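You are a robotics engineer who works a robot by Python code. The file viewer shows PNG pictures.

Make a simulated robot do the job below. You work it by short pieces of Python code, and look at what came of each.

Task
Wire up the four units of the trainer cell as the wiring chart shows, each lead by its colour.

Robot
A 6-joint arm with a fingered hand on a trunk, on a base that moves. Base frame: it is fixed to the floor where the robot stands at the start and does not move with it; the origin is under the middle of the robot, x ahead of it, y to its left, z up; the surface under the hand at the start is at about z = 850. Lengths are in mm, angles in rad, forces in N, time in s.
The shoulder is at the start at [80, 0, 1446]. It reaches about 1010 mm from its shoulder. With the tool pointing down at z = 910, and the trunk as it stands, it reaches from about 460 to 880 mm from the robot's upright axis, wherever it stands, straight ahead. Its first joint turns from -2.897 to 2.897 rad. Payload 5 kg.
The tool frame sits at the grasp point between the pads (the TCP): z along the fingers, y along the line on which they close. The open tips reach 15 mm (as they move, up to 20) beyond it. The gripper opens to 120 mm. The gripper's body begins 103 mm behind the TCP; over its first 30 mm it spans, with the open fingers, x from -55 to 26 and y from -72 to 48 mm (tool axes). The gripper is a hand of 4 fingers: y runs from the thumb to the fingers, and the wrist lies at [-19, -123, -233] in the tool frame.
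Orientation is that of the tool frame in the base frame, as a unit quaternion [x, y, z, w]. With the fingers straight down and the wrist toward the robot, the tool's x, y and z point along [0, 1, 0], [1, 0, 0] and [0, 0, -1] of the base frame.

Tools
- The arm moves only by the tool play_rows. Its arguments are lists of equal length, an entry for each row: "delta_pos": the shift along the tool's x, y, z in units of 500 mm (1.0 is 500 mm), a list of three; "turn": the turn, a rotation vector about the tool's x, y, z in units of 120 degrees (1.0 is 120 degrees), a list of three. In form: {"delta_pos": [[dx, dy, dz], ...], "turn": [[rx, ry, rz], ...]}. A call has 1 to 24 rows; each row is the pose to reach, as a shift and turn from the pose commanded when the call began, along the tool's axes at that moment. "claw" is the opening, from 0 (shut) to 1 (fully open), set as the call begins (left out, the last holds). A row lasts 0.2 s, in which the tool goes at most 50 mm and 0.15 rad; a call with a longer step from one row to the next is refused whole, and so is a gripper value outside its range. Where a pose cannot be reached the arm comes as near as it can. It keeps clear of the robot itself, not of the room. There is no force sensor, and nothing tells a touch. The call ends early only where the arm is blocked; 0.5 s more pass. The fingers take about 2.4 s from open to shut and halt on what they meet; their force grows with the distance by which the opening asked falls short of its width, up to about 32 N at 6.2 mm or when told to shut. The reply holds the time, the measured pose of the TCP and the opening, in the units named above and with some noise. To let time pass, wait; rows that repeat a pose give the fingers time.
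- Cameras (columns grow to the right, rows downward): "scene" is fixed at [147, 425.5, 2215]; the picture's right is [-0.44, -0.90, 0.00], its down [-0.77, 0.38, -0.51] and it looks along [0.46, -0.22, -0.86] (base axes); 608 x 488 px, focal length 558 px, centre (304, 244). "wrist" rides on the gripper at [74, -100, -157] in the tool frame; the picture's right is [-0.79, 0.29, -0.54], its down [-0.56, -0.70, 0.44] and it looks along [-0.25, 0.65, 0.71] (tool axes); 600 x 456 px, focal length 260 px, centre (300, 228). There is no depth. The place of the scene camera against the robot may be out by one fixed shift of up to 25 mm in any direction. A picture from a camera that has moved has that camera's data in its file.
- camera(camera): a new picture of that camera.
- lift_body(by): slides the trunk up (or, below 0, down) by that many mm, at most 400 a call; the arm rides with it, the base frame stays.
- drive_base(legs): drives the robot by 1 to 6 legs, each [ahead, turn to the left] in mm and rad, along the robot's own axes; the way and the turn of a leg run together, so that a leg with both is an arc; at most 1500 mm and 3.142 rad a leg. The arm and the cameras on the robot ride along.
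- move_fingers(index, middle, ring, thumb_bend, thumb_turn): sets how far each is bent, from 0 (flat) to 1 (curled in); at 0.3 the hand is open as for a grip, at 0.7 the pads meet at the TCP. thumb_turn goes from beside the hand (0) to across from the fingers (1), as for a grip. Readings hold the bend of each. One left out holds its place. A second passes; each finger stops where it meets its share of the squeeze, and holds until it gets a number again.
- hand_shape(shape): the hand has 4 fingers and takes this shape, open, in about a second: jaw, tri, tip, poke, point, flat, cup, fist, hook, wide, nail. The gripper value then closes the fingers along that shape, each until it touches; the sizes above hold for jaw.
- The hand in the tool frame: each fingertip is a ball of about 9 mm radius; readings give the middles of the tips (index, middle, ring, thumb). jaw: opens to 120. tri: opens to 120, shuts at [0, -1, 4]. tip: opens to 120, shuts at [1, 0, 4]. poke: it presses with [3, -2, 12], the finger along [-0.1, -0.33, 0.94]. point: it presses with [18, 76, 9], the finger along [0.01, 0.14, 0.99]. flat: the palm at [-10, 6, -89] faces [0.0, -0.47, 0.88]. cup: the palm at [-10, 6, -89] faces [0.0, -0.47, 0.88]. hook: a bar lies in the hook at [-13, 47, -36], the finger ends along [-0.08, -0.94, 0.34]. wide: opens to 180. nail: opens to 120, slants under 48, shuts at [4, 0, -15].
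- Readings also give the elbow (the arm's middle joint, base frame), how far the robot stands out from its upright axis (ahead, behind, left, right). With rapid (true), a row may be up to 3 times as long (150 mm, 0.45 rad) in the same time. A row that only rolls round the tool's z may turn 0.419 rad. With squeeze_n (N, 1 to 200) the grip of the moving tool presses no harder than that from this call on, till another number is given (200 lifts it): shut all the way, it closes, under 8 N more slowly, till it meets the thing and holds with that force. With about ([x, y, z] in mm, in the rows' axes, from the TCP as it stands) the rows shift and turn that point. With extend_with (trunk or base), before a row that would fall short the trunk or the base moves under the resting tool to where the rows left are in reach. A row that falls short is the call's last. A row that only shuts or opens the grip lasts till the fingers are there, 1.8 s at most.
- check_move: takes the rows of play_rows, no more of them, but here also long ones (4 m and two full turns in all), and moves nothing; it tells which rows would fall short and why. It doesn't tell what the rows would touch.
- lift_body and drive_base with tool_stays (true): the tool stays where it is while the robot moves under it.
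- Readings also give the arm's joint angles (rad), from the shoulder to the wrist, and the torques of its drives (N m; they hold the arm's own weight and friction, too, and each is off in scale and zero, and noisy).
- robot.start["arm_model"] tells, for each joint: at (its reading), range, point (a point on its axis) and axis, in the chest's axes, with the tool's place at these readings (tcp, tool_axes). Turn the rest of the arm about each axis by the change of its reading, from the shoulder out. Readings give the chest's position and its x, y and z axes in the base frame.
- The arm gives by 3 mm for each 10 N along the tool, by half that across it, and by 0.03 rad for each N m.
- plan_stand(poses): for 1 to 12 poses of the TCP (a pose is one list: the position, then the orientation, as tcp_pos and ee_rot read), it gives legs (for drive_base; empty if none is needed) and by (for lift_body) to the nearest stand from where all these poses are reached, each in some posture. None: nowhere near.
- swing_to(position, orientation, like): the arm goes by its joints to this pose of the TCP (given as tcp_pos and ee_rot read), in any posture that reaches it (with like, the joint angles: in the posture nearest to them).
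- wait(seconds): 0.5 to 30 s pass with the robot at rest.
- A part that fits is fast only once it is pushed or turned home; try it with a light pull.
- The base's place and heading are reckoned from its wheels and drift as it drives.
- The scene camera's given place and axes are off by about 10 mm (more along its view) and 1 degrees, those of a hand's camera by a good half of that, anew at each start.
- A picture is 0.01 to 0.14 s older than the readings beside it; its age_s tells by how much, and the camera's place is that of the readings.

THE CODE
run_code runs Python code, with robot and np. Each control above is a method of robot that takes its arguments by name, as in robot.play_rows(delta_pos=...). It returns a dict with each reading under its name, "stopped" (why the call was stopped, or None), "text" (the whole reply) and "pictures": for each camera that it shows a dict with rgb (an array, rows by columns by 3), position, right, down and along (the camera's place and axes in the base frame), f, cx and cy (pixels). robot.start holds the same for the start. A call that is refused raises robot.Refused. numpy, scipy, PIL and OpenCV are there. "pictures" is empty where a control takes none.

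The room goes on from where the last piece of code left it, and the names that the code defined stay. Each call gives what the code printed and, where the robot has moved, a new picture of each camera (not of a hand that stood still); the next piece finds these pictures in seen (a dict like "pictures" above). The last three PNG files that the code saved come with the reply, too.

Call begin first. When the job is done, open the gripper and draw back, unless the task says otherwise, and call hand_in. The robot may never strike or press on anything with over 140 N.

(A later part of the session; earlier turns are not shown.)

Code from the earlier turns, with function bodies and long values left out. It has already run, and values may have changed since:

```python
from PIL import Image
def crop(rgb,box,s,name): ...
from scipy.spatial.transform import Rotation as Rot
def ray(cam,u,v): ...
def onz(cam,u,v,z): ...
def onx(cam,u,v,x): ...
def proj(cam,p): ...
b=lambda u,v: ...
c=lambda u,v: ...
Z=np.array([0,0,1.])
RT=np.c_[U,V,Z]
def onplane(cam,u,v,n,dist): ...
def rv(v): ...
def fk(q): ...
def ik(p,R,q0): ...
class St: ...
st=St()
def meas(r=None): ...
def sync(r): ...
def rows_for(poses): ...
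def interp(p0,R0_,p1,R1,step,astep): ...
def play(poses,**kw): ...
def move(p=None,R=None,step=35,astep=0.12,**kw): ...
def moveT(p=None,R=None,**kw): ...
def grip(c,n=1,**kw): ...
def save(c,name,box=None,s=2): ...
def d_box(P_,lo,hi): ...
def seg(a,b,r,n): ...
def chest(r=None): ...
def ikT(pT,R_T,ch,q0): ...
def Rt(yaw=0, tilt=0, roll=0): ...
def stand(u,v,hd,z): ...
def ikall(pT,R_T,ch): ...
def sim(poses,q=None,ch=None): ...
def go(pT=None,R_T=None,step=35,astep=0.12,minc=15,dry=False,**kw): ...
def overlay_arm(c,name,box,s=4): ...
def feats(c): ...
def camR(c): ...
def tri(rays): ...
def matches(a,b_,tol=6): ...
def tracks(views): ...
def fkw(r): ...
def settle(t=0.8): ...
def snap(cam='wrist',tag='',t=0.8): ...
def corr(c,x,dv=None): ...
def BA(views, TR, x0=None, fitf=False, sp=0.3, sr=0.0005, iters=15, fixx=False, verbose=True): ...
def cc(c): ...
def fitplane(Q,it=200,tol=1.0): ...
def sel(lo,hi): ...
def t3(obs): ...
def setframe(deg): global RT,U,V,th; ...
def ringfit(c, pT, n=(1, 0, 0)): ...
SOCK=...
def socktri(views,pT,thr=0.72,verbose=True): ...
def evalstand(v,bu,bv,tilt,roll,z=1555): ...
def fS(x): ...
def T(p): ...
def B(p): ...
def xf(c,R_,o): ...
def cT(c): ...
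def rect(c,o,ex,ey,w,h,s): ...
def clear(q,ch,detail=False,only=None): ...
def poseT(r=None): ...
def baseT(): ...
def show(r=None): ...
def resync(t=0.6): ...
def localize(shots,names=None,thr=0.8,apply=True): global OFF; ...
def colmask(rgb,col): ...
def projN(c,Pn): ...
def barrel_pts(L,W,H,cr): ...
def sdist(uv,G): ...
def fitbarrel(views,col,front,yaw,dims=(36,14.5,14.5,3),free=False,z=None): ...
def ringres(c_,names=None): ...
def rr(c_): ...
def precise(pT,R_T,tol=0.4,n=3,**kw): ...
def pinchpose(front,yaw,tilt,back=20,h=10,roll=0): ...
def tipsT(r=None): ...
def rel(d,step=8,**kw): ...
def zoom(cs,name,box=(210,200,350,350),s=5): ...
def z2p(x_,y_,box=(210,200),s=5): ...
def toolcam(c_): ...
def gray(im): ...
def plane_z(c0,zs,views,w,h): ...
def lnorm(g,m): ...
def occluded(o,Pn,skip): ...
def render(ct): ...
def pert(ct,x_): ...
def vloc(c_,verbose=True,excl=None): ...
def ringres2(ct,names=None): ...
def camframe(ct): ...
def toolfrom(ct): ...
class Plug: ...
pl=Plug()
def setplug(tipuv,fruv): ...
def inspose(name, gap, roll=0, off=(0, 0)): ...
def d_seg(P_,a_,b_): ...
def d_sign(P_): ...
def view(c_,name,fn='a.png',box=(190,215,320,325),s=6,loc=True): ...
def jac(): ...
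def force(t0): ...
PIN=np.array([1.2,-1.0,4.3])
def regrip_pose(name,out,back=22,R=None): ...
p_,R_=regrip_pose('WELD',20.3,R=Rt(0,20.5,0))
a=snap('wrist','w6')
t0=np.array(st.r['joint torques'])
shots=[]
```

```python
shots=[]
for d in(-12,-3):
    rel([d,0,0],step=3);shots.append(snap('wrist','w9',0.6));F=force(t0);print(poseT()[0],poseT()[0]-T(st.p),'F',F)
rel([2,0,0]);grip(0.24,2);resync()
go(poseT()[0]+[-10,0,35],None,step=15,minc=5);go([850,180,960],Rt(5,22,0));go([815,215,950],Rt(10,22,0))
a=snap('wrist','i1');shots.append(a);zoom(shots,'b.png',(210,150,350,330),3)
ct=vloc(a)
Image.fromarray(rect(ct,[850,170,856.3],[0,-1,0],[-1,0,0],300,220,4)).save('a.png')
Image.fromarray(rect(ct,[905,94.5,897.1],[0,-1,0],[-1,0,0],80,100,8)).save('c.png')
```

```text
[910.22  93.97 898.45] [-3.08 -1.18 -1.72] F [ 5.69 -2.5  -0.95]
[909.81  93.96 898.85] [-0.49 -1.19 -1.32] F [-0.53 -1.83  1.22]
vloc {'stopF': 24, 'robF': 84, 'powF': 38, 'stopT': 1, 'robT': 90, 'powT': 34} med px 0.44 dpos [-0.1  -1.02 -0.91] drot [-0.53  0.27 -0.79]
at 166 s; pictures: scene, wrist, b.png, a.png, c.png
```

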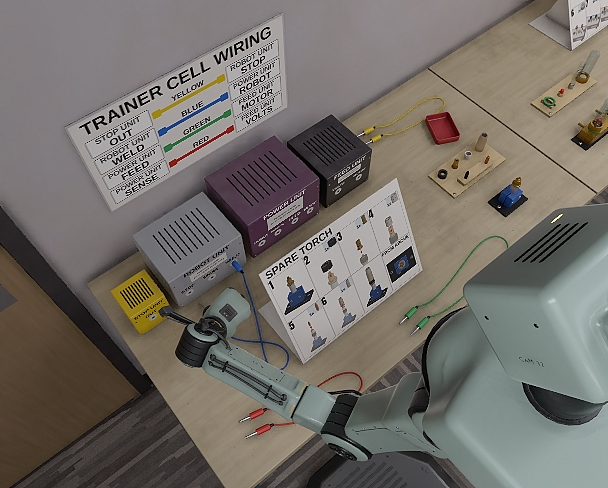

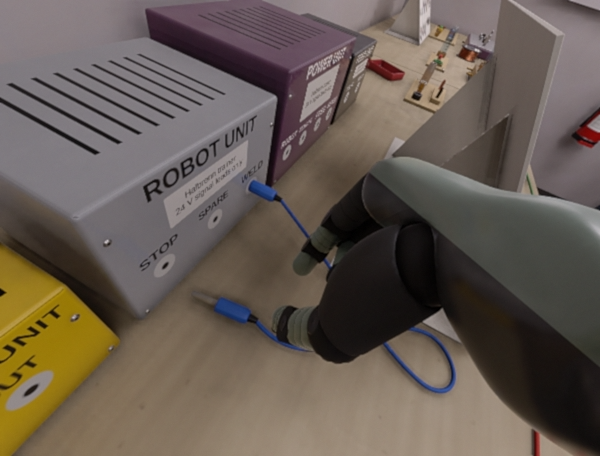

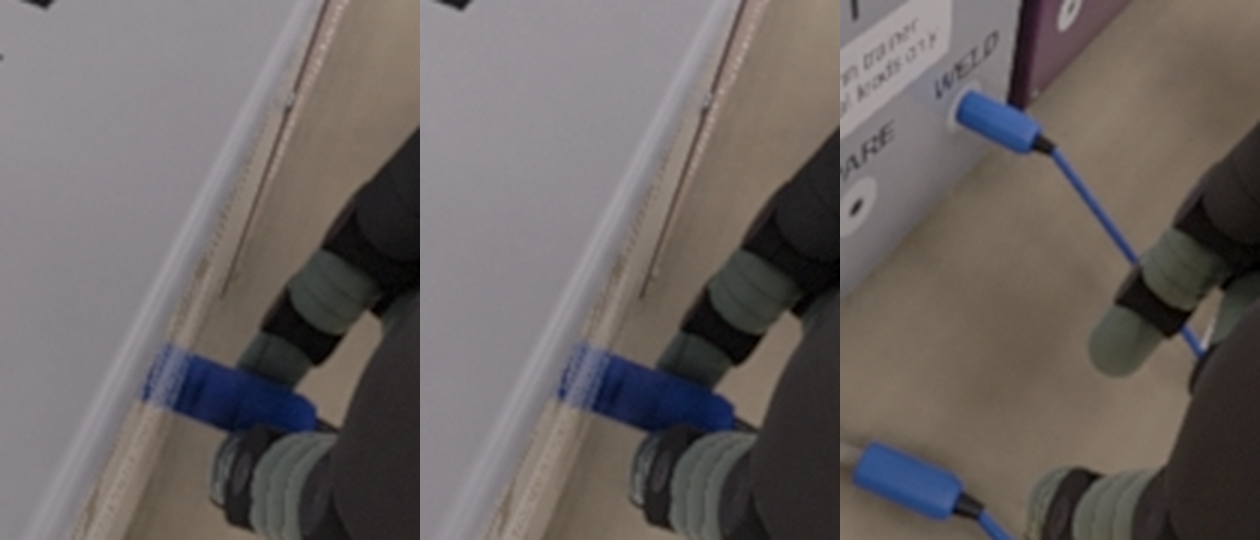

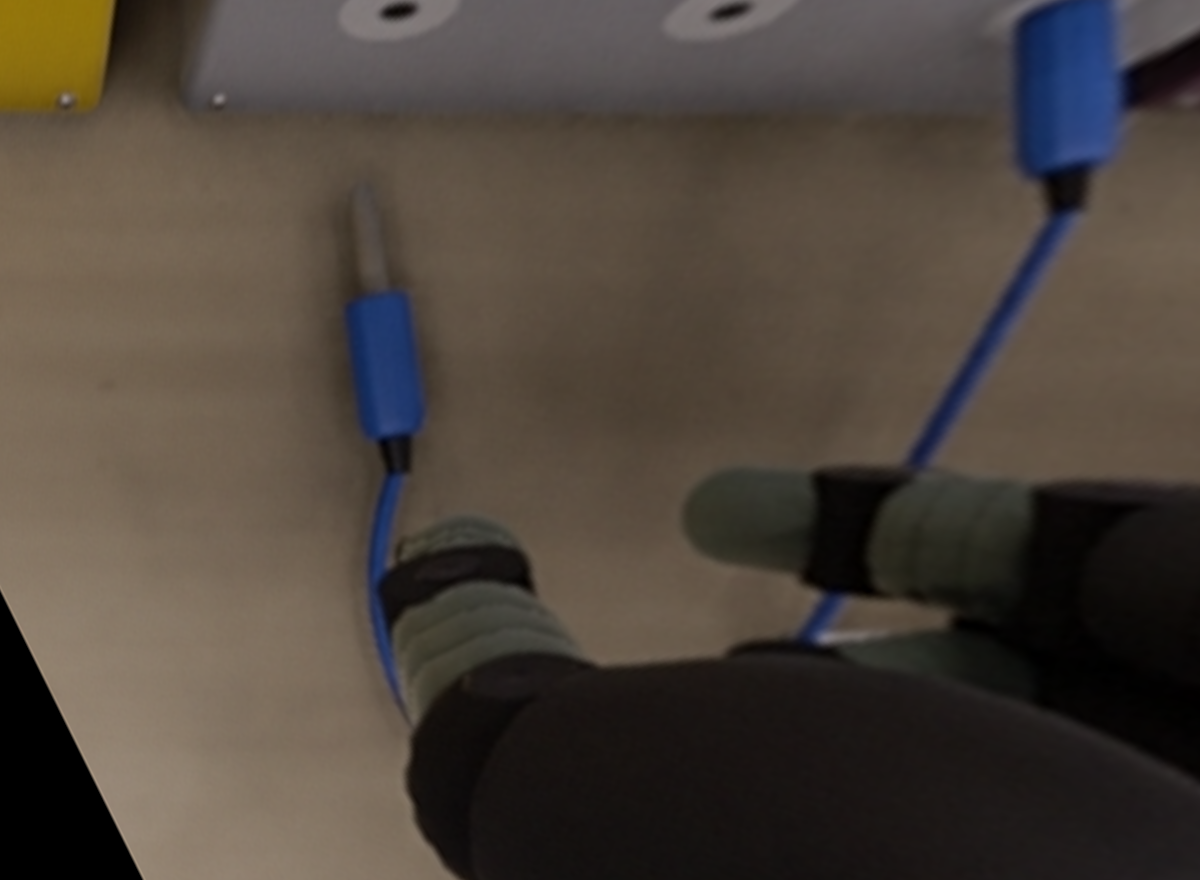

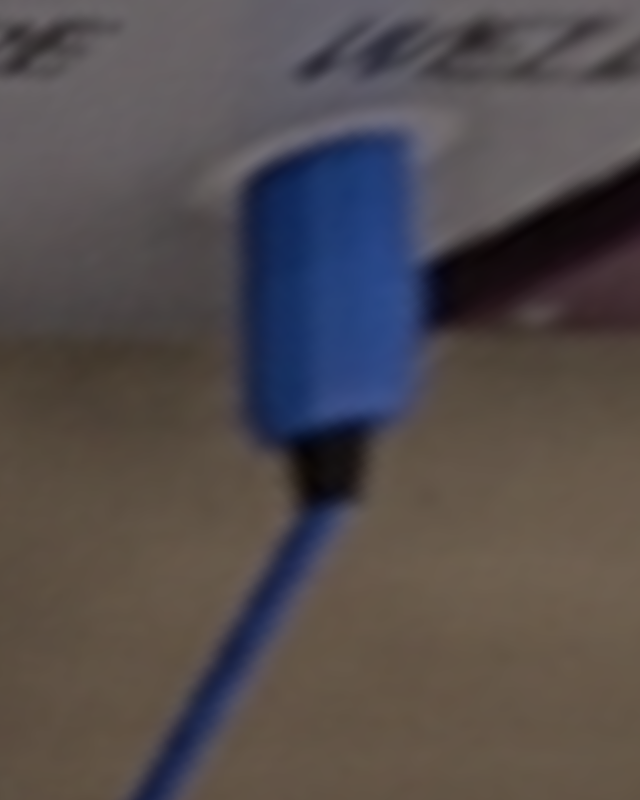

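```python
def evalins(name,ch,tilt,roll,gap=8,q0=None):
    R=Rt(0,tilt,roll);q=q0 if q0 is not None else [0,0.6,0,0.7,-0.5,-1,1.7];o=[]
    for back,up in((22,0),(50+gap,5)):
        p=SOCK[name]+[-back,0,0]+rv([np.radians(roll),0,0])@[0,0,up]-R@PIN
        q,e=ikT(p,R,ch,q)
        if e>1 or q[3]<0.3: return None
        cl=clear(q,ch,1);cl=[c_ for c_ in cl if c_[2]=='sign' or c_[1] in('cam','palm')]
        o.append((min(cl+[clear(q,ch,only=1)]),round(float(q[3]),2)))
    return min(o[0][0],o[1][0]),o[0][1]
bu,bv=baseT()[0]
for tilt in(8,12,16,20):
    res=[]
    for roll in(-35,-25,-15,0,20,30):
        for z in(1555,1500,1440,1380):
            r_=evalins('ROBOT',stand(bu,bv,0,z),tilt,roll)
            if r_: res.append((r_[0],roll,z,r_[1]))
    print(tilt,sorted(res,reverse=True)[:3])
```

```text
8 [((10, 'palm', 'pow'), 30, 1555, 0.69), ((10, 'palm', 'pow'), 20, 1555, 0.76), ((10, 'fore', 'sign'), -15, 1500, 0.75)]
12 [((13, 'fore', 'sign'), -15, 1555, 0.43), ((11, 'fore', 'sign'), 30, 1555, 0.81), ((10, 'fore', 'sign'), -15, 1500, 0.85)]
16 [((9, 'fore', 'sign'), -15, 1555, 0.59), ((9, 'fore', 'sign'), -15, 1500, 0.93), ((8, 'fore', 'sign'), -15, 1440, 1.15)]
20 [((9, 'fore', 'sign'), -15, 1555, 0.68), ((8, 'fore', 'sign'), -15, 1500, 0.99), ((7, 'fore', 'sign'), -15, 1440, 1.21)]
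at 166 s; pictures: none, as the robot has not moved
```

```python
def ev1(name,ch,tilt,roll,stage):
    R=Rt(0,tilt,roll);q=[0,0.6,0,0.7,-0.5,-1,1.7];o=[]
    for back,up in(((56,5),(40,5)) if stage==1 else ((42,0),(18,0))):
        p=SOCK[name]+[-back,0,0]+rv([np.radians(roll),0,0])@[0,0,up]-R@PIN
        q,e=ikT(p,R,ch,q)
        if e>1 or q[3]<0.3: return None
        cl=[c_ for c_ in clear(q,ch,1) if c_[1] in('cam','palm') and stage==1]
        o.append((min(cl+[clear(q,ch,only=1)]),round(float(q[3]),2)))
    return min(o[0][0],o[1][0]),o[1][1]
for bu,bv in[(184,134),(200,220),(170,280),(190,300)]:
  for tilt in(4,12,20):
    res=[]
    for roll in(-30,-20,28):
        for z in(1555,1480,1400):
            r_=ev1('ROBOT',stand(bu,bv,0,z),tilt,roll,1)
            if r_: res.append((r_[0],roll,z,r_[1]))
    print((bu,bv),tilt,sorted(res,reverse=True)[:2])
```

```text
(184, 134) 4 [((20, 'palm', 'pow'), 28, 1555, 0.76), ((9, 'fore', 'sign'), 28, 1480, 1.05)]
(184, 134) 12 [((16, 'cam', 'rob'), -20, 1555, 0.53), ((16, 'cam', 'rob'), -20, 1480, 0.99)]
(184, 134) 20 [((24, 'fore', 'sign'), -20, 1555, 0.73), ((23, 'fore', 'sign'), -20, 1480, 1.11)]
(200, 220) 4 [((20, 'palm', 'pow'), 28, 1555, 0.66), ((11, 'fore', 'sign'), 28, 1480, 0.99)]
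(200, 220) 12 [((16, 'cam', 'rob'), -20, 1555, 0.71), ((16, 'cam', 'rob'), -20, 1480, 1.09)]
(200, 220) 20 [((27, 'cam', 'rob'), -20, 1555, 0.86), ((27, 'cam', 'rob'), -20, 1480, 1.19)]
(170, 280) 4 [((20, 'palm', 'pow'), 28, 1480, 0.53), ((9, 'cam', 'rob'), -20, 1480, 0.66)]
(170, 280) 12 [((16, 'cam', 'rob'), -20, 1480, 0.88), ((16, 'cam', 'rob'), -20, 1400, 1.17)]
(170, 280) 20 [((27, 'cam', 'rob'), -20, 1555, 0.56), ((27, 'cam', 'rob'), -20, 1480, 1.01)]
(190, 300) 4 [((20, 'palm', 'pow'), 28, 1480, 0.65), ((9, 'cam', 'rob'), -20, 1480, 0.81)]
(190, 300) 12 [((16, 'cam', 'rob'), -20, 1555, 0.52), ((16, 'cam', 'rob'), -20, 1480, 0.98)]
(190, 300) 20 [((27, 'cam', 'rob'), -20, 1555, 0.71), ((27, 'cam', 'rob'), -20, 1480, 1.1)]
at 166 s; pictures: none, as the robot has not moved
```

```python
DIMS=(33.2,14.7,14.2,5.3)
fr,yaw,_=fitbarrel([ct],'blue',[885,226,856.3],7,dims=DIMS,z=856.3);print(fr,yaw)
go([830,220,990],None);r=robot.lift_body(by=-45);resync();show()
def pick(fr,yaw,tilt,back=20,sq=18,hover=True,corr_=np.zeros(3),minc=8):
    pg,Rg=pinchpose(fr,yaw,tilt,back=back,h=11.5);pg=pg+corr_
    if hover: go(pg+[0,0,45],Rg,minc=minc)
    precise(pg+[0,0,14],Rg,step=12,tol=0.9,n=2,minc=minc)
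    t0=np.array(st.r['joint torques'])
    rel([0,0,-11],step=4);settle(0.5)
    for k in range(5):
        z0=poseT()[0][2];F=force(t0)
        if F[2]<-2.5 or z0<pg[2]-2: break
        rel([0,0,-1.8]);settle(0.5)
    print('down',poseT()[0]-pg,'F',force(t0))
    g0=snap('wrist','g0',0)
    grip(0.0,3,squeeze_n=sq);g1=snap('wrist','g1');print(st.r['grip_width'],st.r['fingertips'][0],st.r['fingertips'][3])
    rel([0,0,18],step=4);g2=snap('wrist','g2',1.2);print(st.r['grip_width'],st.r['fingertips'][0],st.r['fingertips'][3])
    return g0,g1,g2
def zoomg(cs,name,box=(215,245,325,325),s=7):
    o=[]
    for c_ in cs:
        g=c_['rgb'][box[1]:box[3],box[0]:box[2]].astype(np.float32);g=(255*np.clip(g/np.percentile(g,99.7),0,1)**0.9).astype(np.uint8)
        o.append(np.array(Image.fromarray(g).resize(((box[2]-box[0])*s,(box[3]-box[1])*s),Image.BICUBIC)))
    Image.fromarray(np.hstack(o)).save(name)
zp=lambda x_,y_:(215+(x_%770)/7,245+y_/7)
grip(0.22)
g0,g1,g2=pick(fr,yaw,22)
zoomg([g1,g2],'a.png')
```

```text
[884.37 225.79 856.3 ] 7.647857726685681
t 168.5 None tcp [830.37 220.85 942.85] err [0. 0. 0.] rot err mrad [0. 0. 0.] w 28.6 q [-0.4   0.25  0.    1.53 -0.72 -1.58  1.85] base [184.29 134.32] 0.6760015217492733 cz 1500.1
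down [-0.01  0.36  1.02] F [ 0.32  0.99 -2.64]
9.9 [2.2, 11.6, 4.9] [1.0, -16.3, 2.7]
8.7 [2.7, 11.9, 4.8] [0.3, -16.4, 2.9]
at 181 s; pictures: scene, wrist, a.png
```

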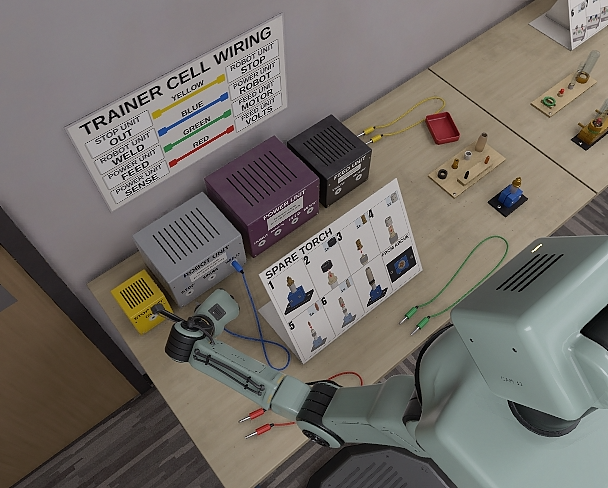

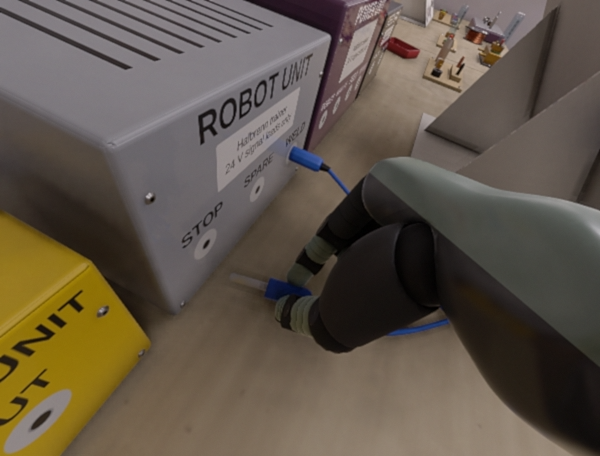

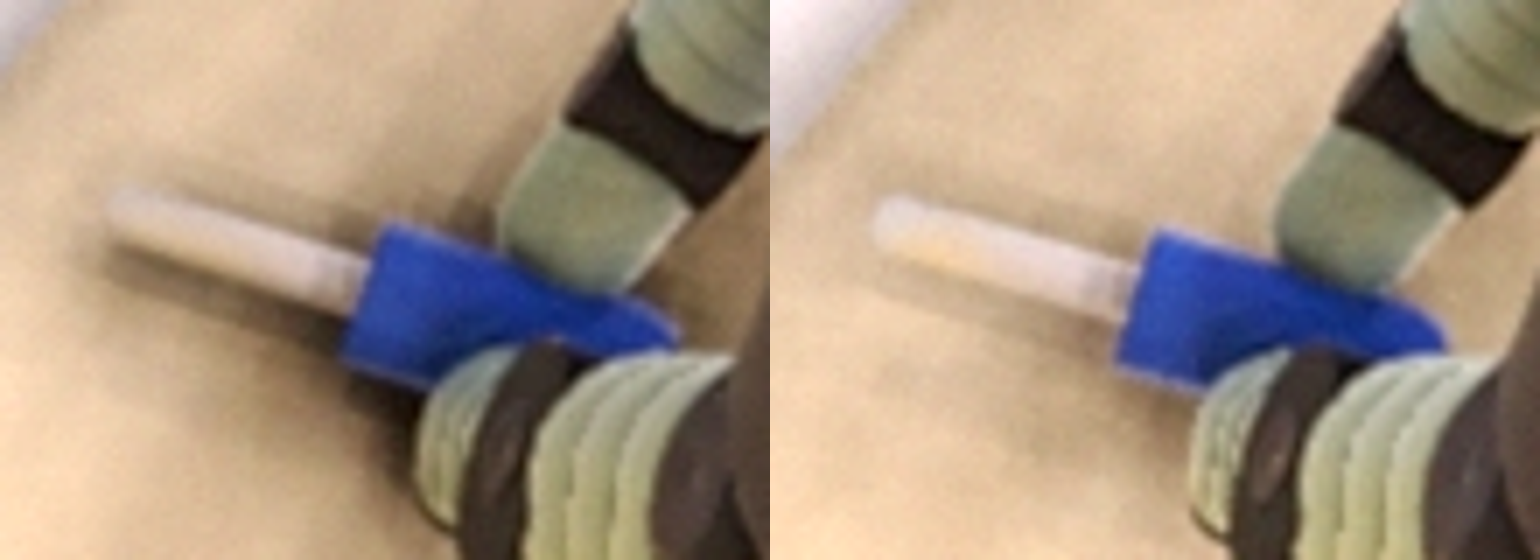

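```python
def setplane(g1,tipuv,fruv,loc=True):
    ct=vloc(g1) if loc else cT(g1);p,R=toolfrom(ct)
    fr=onz(ct,*fruv,856.3);pl.n=R.T@Z;pl.d=pl.n@(R.T@(fr-p));setplug(tipuv,fruv)
setplane(g1,zp(102,200),zp(364,291));setplug(zp(100,216),zp(366,299))
def dryseq(seq,step=20):
    q=np.array(st.r['joint angles']);p0,R0_=st.p,st.R
    for p,R in seq:
        w,e,j,q=sim(interp(p0,R0_,B(p),RT@R,step,.1),q);p0,R0_=B(p),RT@R
        print(np.array(p).round(),w,round(e,1),round(j,2),q)
resync()
p_,R_=inspose('ROBOT',9,-20)
seq=[([862,215,935],poseT()[1]),([p_[0],170,p_[2]+32],R_),(p_+[0,0,32],R_),(p_,R_),(p_+[20,0,0],R_)]
dryseq(seq)
```

```text
vloc {'stopF': 28, 'robF': 120, 'powF': 35, 'robT': 11} med px 0.28 dpos [-0.61 -1.19  0.02] drot [-0.7  -1.68 -1.88]
in hand: tip [47.54 -4.92 29.32] front [19.47 -3.83 17.97] len 30.3 axis [ 0.93 -0.04  0.37]
in hand: tip [46.91 -6.76 29.06] front [18.96 -4.63 17.76] len 30.2 axis [ 0.92 -0.07  0.37]
[862 215 935] (55, 'thumb2', 'table') 0.0 0.07 [-0.37  0.34  0.    1.39 -0.71 -1.54  1.89]
[871. 170. 939.] (56, 'thumb2', 'rob') 0.0 0.1 [-0.41  0.48  0.    1.   -1.06 -1.64  2.15]
[871.  -0. 939.] (15, 'palm', 'sign') 0.0 0.04 [-0.11  0.34  0.    1.23 -1.06 -1.41  1.93]
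[871.  -0. 907.] (17, 'palm', 'sign') 0.0 0.06 [-0.11  0.36  0.    1.11 -1.08 -1.36  2.02]
[891.  -0. 907.] (26, 'fore', 'sign') 0.0 0.1 [-0.1   0.42  0.    1.01 -1.08 -1.34  2.05]
at 181 s; pictures: scene, wrist
```

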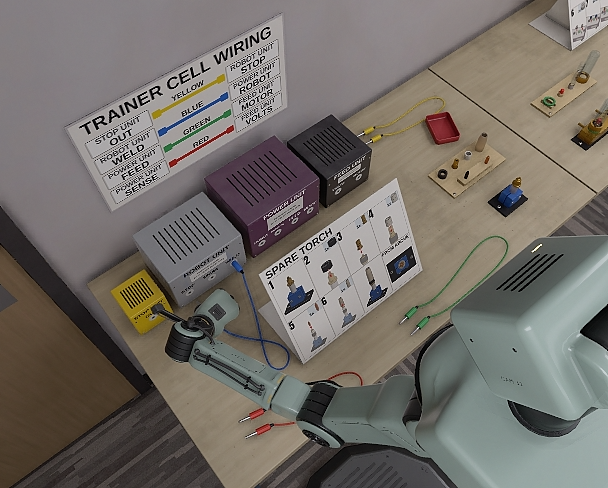

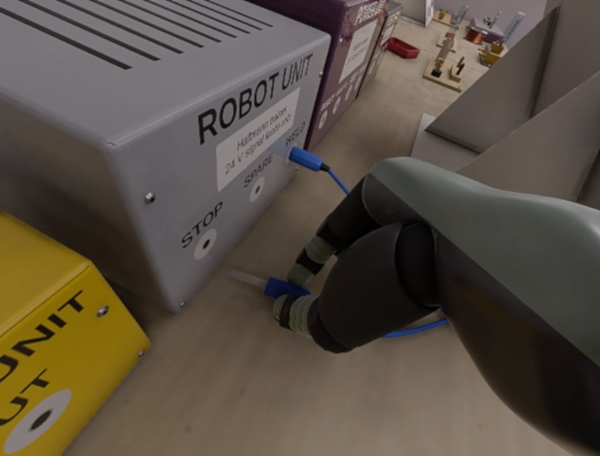

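```python
go(*seq[0],step=15);go(*seq[1],step=15);go([p_[0],60,p_[2]+32],R_,step=15,minc=12);go([p_[0],30,p_[2]+25],R_,step=10,minc=12);go(p_,R_,step=8,minc=12)
a=snap('wrist','r0',1.0);show();_=view(a,'ROBOT')
```

```text
t 189.4 None tcp [870.53  -1.45 906.65] err [-0.35 -1.42 -0.24] rot err mrad [ 1. -8. -6.] w 8.7 q [-0.1   0.36  0.    1.11 -1.08 -1.36  2.03] base [184.29 134.32] 0.6760015217492733 cz 1501.2
vloc {'robF': 33, 'powF': 52, 'powT': 46} med px 1.01 dpos [1.1  0.37 0.51] drot [-1.76  7.87 -0.27]
tip - socket [-10.5   -0.83   0.53] axis deg yaw,pitch [-0.36  0.04] rings [('ROBOT', [-1.5, -1.1])]
at 189 s; pictures: scene, wrist, a.png
```

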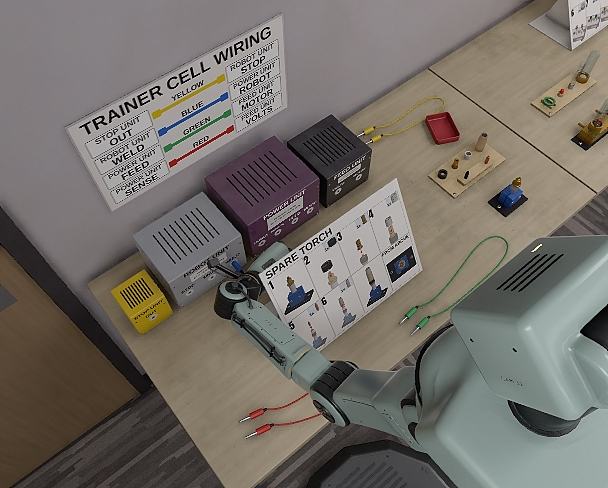

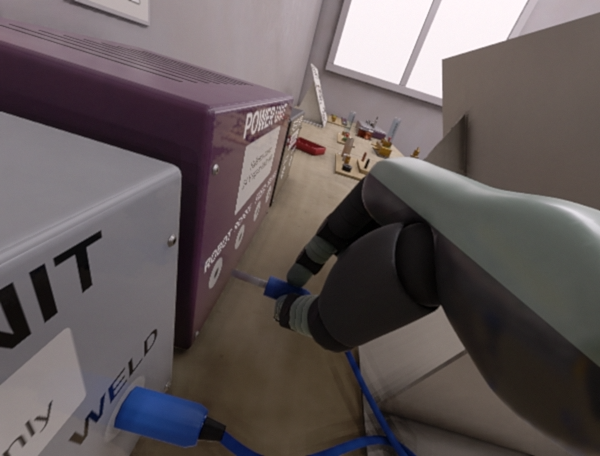

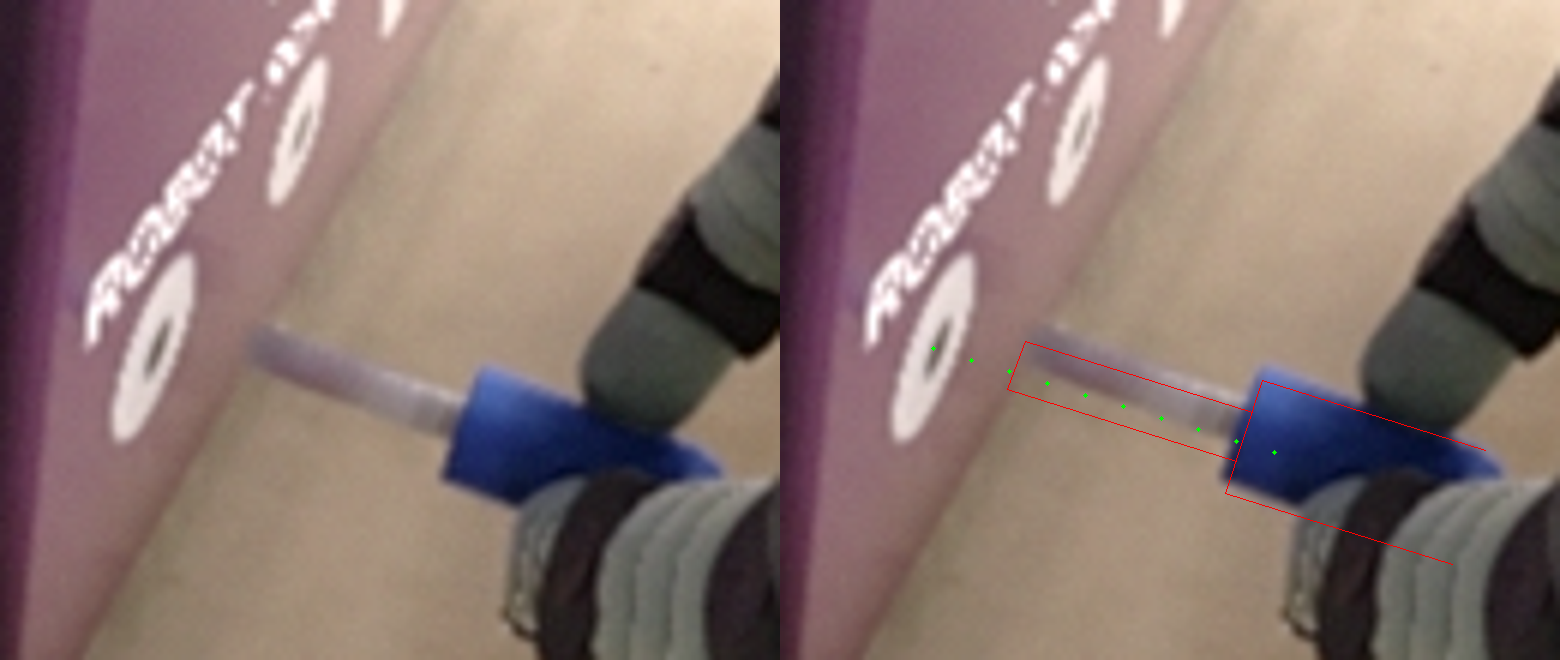

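```python
vp=lambda x_,y_:(190+(x_%780)/6,215+y_/6)
def aim(ct,name,gap,off=(0,0),rot=True,step=4):
    p,R=toolfrom(ct);tipw=R@pl.tip+p;ax=R@pl.ax
    dR=rv(np.cross(ax,[1,0,0])) if rot else np.eye(3)
    p2=SOCK[name]+[-gap,off[0],off[1]]-dR@R@pl.tip
    print('aim: shift',p2-p,'turn deg',np.degrees(Rot.from_matrix(dR).as_rotvec()))
    go(T(st.p)+p2-p,dR@RT.T@st.R,step=step,astep=0.03,minc=6)
setplug(vp(247,338),vp(463,424))
ct=_[0];aim(ct,'ROBOT',5)
a=snap('wrist','r1',1.0);show();_=view(a,'ROBOT')
```

```text
in hand: tip [47.34 -2.7  29.24] front [19.62 -3.08 18.03] len 29.9 axis [0.93 0.01 0.37]
aim: shift [ 5.42  0.04 -0.33] turn deg [0.   1.67 4.83]
t 191.3 None tcp [875.7   -2.17 906.95] err [-0.61 -2.17  0.4 ] rot err mrad [ -0. -11.  -4.] w 8.8 q [-0.09  0.33  0.    1.15 -1.06 -1.29  1.94] base [184.29 134.32] 0.6760015217492733 cz 1501.2
vloc {'robF': 33, 'powF': 57, 'powT': 1} med px 0.45 dpos [-1.01  1.62 -0.03] drot [-0.87 -1.58  0.72]
tip - socket [-4.89  0.93  0.66] axis deg yaw,pitch [0.28 0.58] rings [('ROBOT', [-0.9, -0.0])]
at 191 s; pictures: scene, wrist, a.png
```

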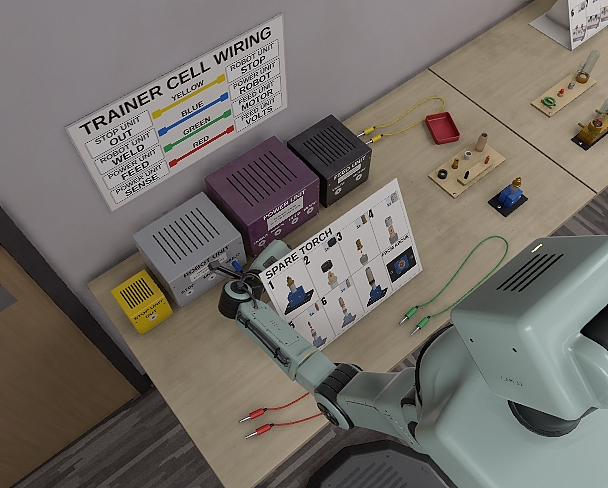

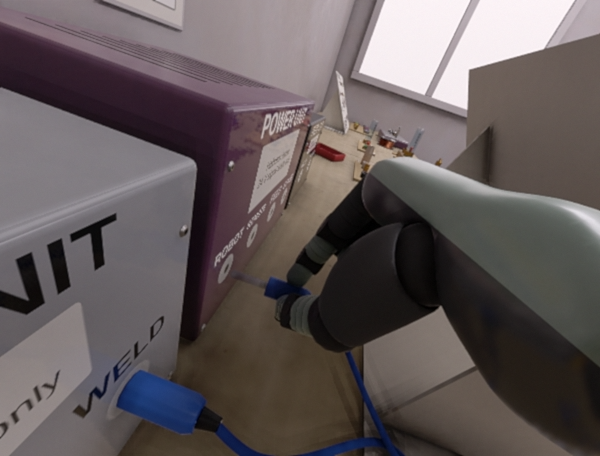

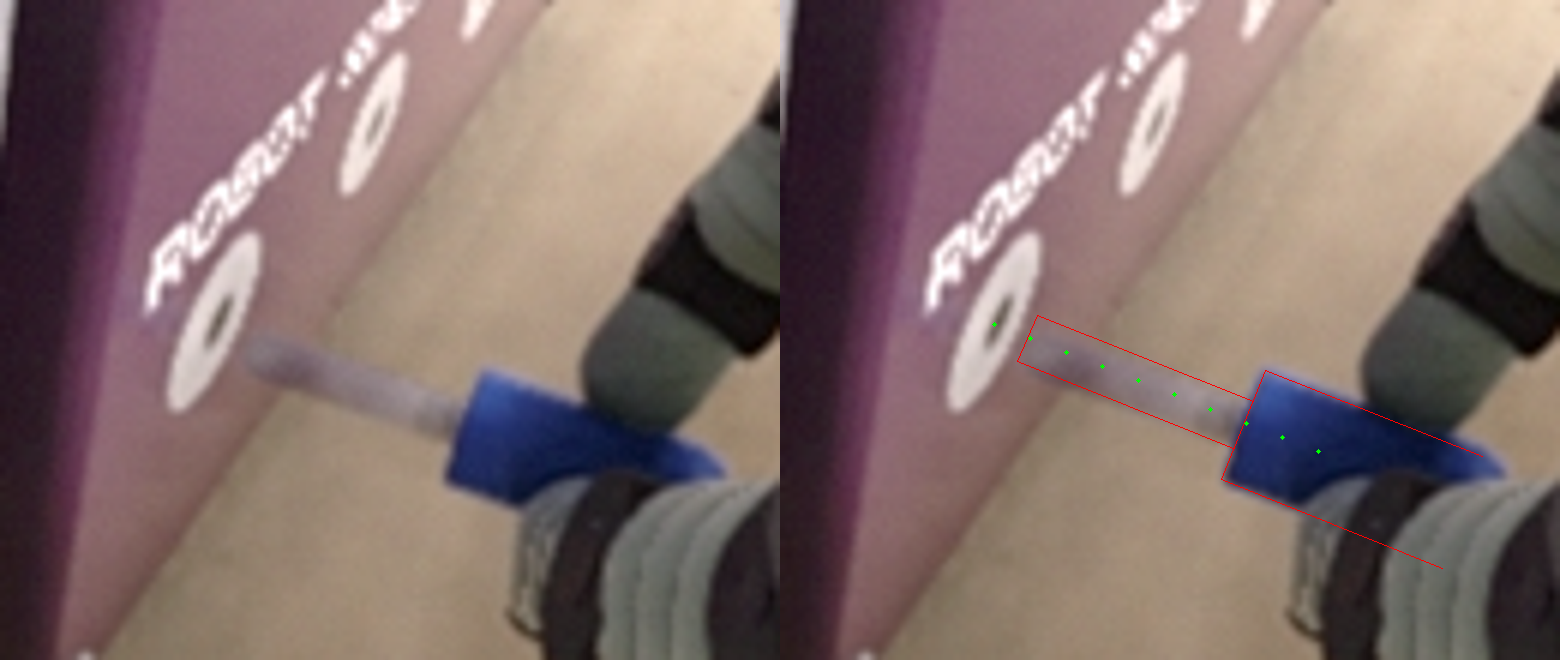

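```python
setplug(vp(247,348),vp(465,428))
t0=np.array(st.r['joint torques'])
aim(_[0],'ROBOT',2.5,rot=False);a=snap('wrist','r2',0.6);_=view(a,'ROBOT',fn='b.png')
rel([8,0,0],step=2);a=snap('wrist','r3',0.6);show();print(force(t0));_=view(a,'ROBOT')
```

```text
in hand: tip [46.74 -4.   28.99] front [19.21 -3.5  17.86] len 29.7 axis [ 0.93 -0.02  0.37]
aim: shift [ 3.05 -2.14 -0.21] turn deg [0. 0. 0.]
vloc {'robF': 28, 'powF': 57, 'powT': 1} med px 0.51 dpos [-1.71 -0.15 -0.04] drot [-1.13 -1.92  3.02]
tip - socket [-2.27 -0.17  0.13] axis deg yaw,pitch [ 1.93 -0.01] rings [('ROBOT', [-0.8, 0.0])]
t 194.3 None tcp [885.69  -2.82 906.45] err [-1.66 -0.68  0.11] rot err mrad [ -0. -11.  -4.] w 10.5 q [-0.08  0.36  0.    1.1  -1.07 -1.28  1.95] base [184.39 134.3 ] 0.6760015217492733 cz 1501.2
[ 0.24 -1.06 -0.63]
vloc {'robF': 33, 'powF': 49, 'robT': 1, 'powT': 32} med px 1.0 dpos [-0.08  0.23 -0.9 ] drot [-4.72  2.65  1.4 ]
tip - socket [ 5.57 -0.55 -1.01] axis deg yaw,pitch [ 1.83 -0.31] rings [('ROBOT', [-1.3, -0.7])]
at 194 s; pictures: scene, wrist, b.png, a.png
```

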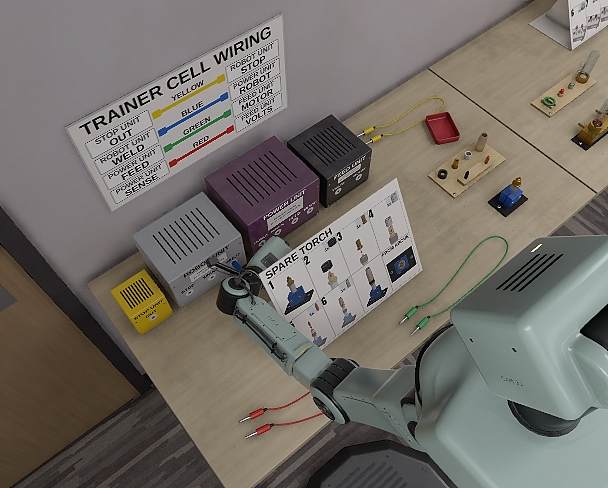

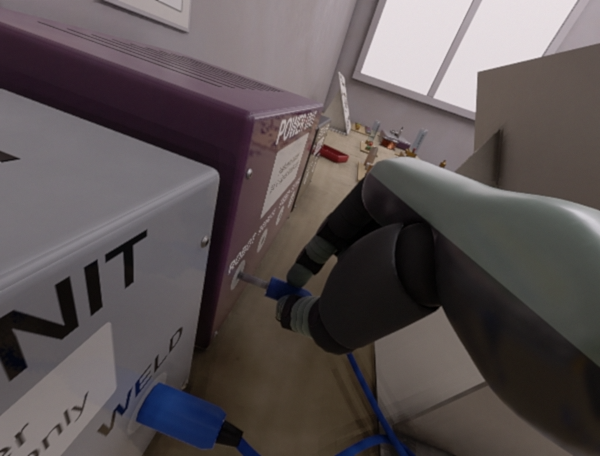

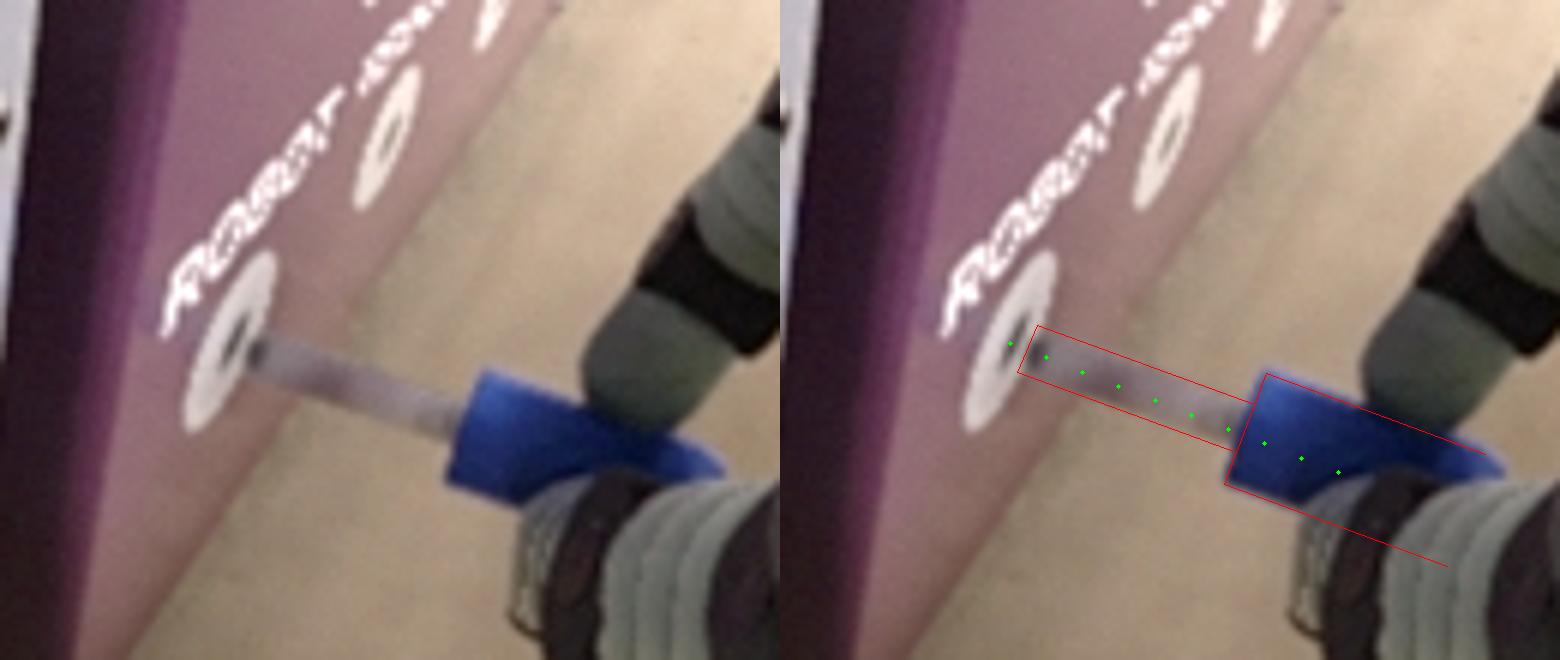

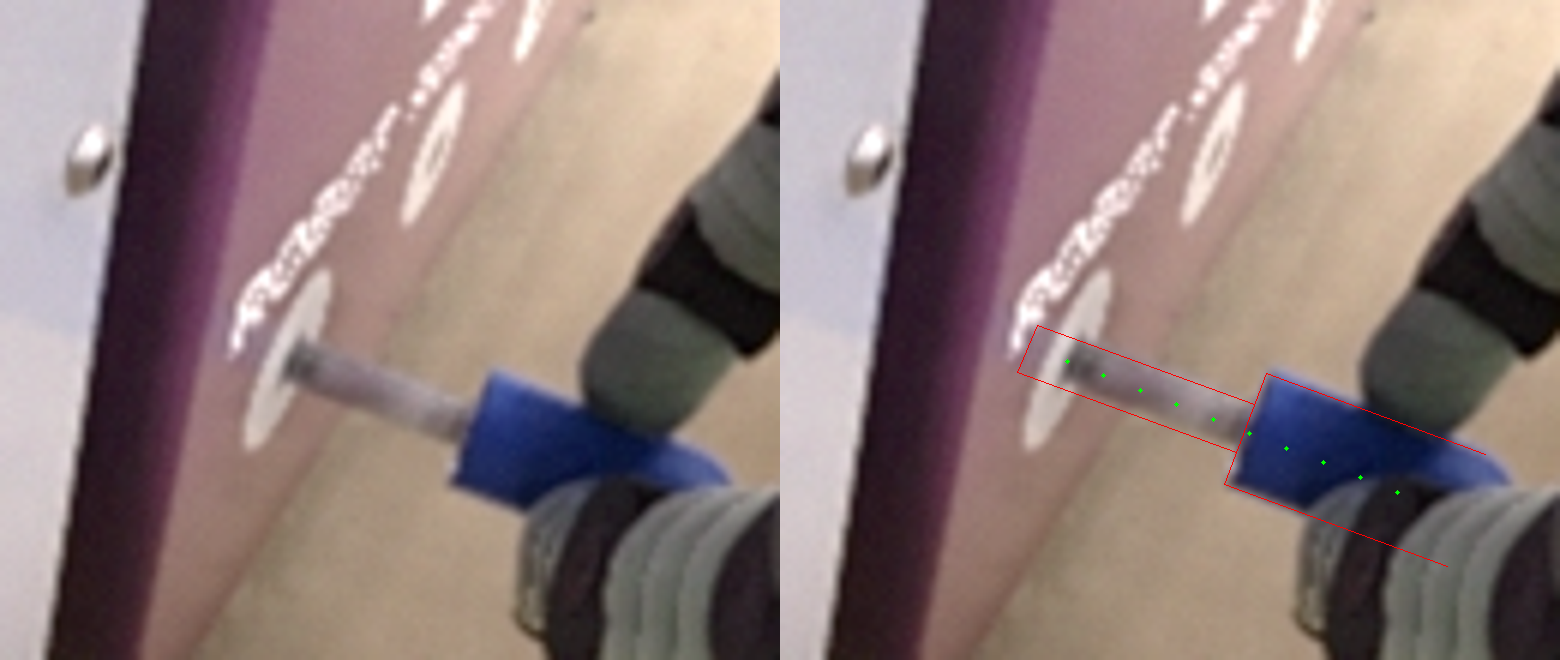

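```python
from scipy.ndimage import map_coordinates
def outlen(c_,name,col,ct=None):
    ct=ct or vloc(c_,False);s=np.arange(-3,40,0.25);m=colmask(c_['rgb'],col)
    uv=projN(ct,SOCK[name]-s[:,None]*[1,0,0]);v=map_coordinates(m,[uv[:,1]-.5,uv[:,0]-.5],order=1)
    k=np.where(v>0.62)[0]
    if not len(k): return None
    i=k[-1] if v[-1]>0.62 else k[np.argmax(v[k])]
    while i>0 and v[i-1]>0.6: i-=1
    return float(s[i])
def push(name,col,t0,fmax,n,d=3,stop_out=None,side=(0,0)):
    shots=[]
    for k in range(n):
        rel([d,side[0] if k==0 else 0,side[1] if k==0 else 0],step=1.5);c_=snap('wrist','p',0.5);shots.append(c_);F=force(t0);o=outlen(c_,name,col)
        print(poseT()[0],'lag',poseT()[0]-T(st.p),'F',F,'out',o,st.r['fingertips'][0],st.r['fingertips'][3])
        if F[0]>fmax or (stop_out is not None and o is not None and o<stop_out): break
    return shots
shots=push('ROBOT','blue',t0,14,6,stop_out=16,side=(0.5,0.5));_=view(shots[-1],'ROBOT')
```

```text
[889.66  -1.95 907.15] lag [-0.68 -0.31  0.31] F [ 1.89 -0.9  -0.68] out 22.5 [2.2, 10.4, 5.0] [0.4, -16.6, 3.1]
[889.06  -3.76 907.35] lag [-4.28 -2.12  0.51] F [ 8.38 -0.34 -2.44] out 21.75 [5.0, 10.0, 5.2] [1.4, -14.9, 2.4]
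[890.29  -1.88 907.15] lag [-6.05 -0.24  0.31] F [14.29 -0.79 -4.63] out 21.5 [3.9, 9.9, 5.4] [1.4, -14.9, 2.4]
vloc {'robF': 35, 'powF': 47, 'robT': 1, 'powT': 32} med px 0.85 dpos [-0.75 -0.22 -1.46] drot [-6.56  4.46 -0.97]
tip - socket [ 9.55 -0.81 -0.71] axis deg yaw,pitch [ 1.34 -0.74] rings []
at 199 s; pictures: scene, wrist, a.png
```

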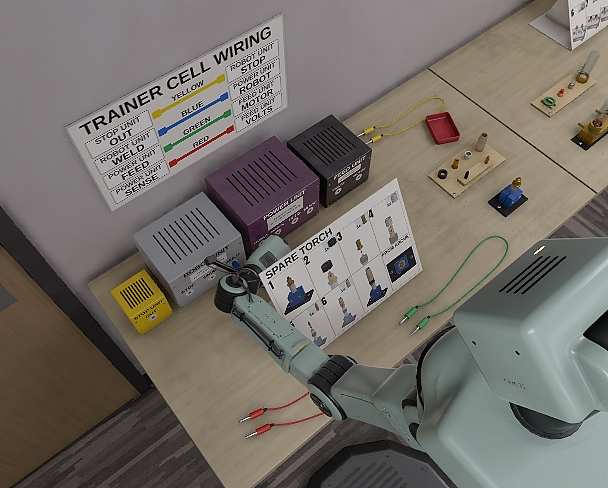

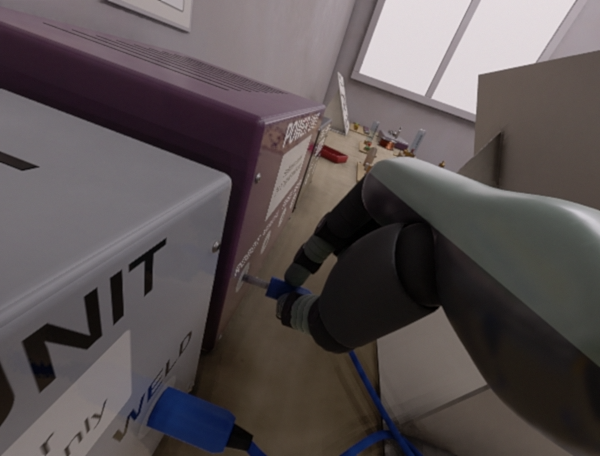

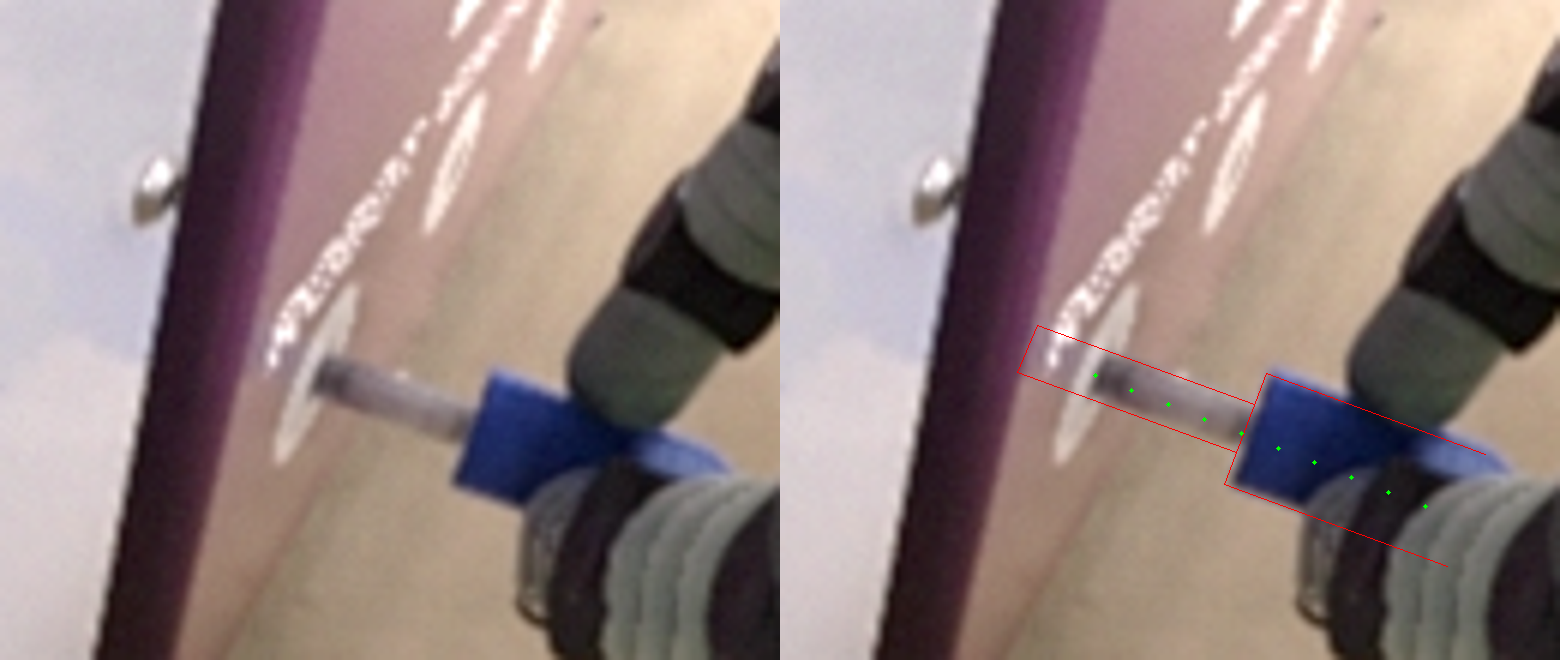

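```python
up=np.array([0,0.55,0.83])
def probe(name,col,t0,ds):
    shots=[]
    for d in ds:
        rel(d,step=1.0);c_=snap('wrist','p',0.5);shots.append(c_)
        print(np.array(d),poseT()[0],'lag',poseT()[0]-T(st.p),'F',force(t0),'out',outlen(c_,name,col),st.r['fingertips'][0],st.r['fingertips'][3])
    return shots
shots=probe('ROBOT','blue',t0,[[-1.5,0,0]+up*1.5,up*1.5])
zoomg(shots,'a.png')
```

```text
[-1.5   0.83  1.24] [889.37  -1.89 906.35] lag [-5.48 -1.07 -1.73] F [11.01 -1.06 -2.19] out 21.0 [3.9, 9.9, 5.4] [2.3, -14.8, 3.4]
[0.   0.83 1.24] [890.63  -0.83 908.15] lag [-4.22 -0.84 -1.18] F [ 6.48 -1.43 -0.62] out 19.0 [3.9, 9.9, 5.4] [2.4, -14.7, 3.5]
at 201 s; pictures: scene, wrist, a.png
```

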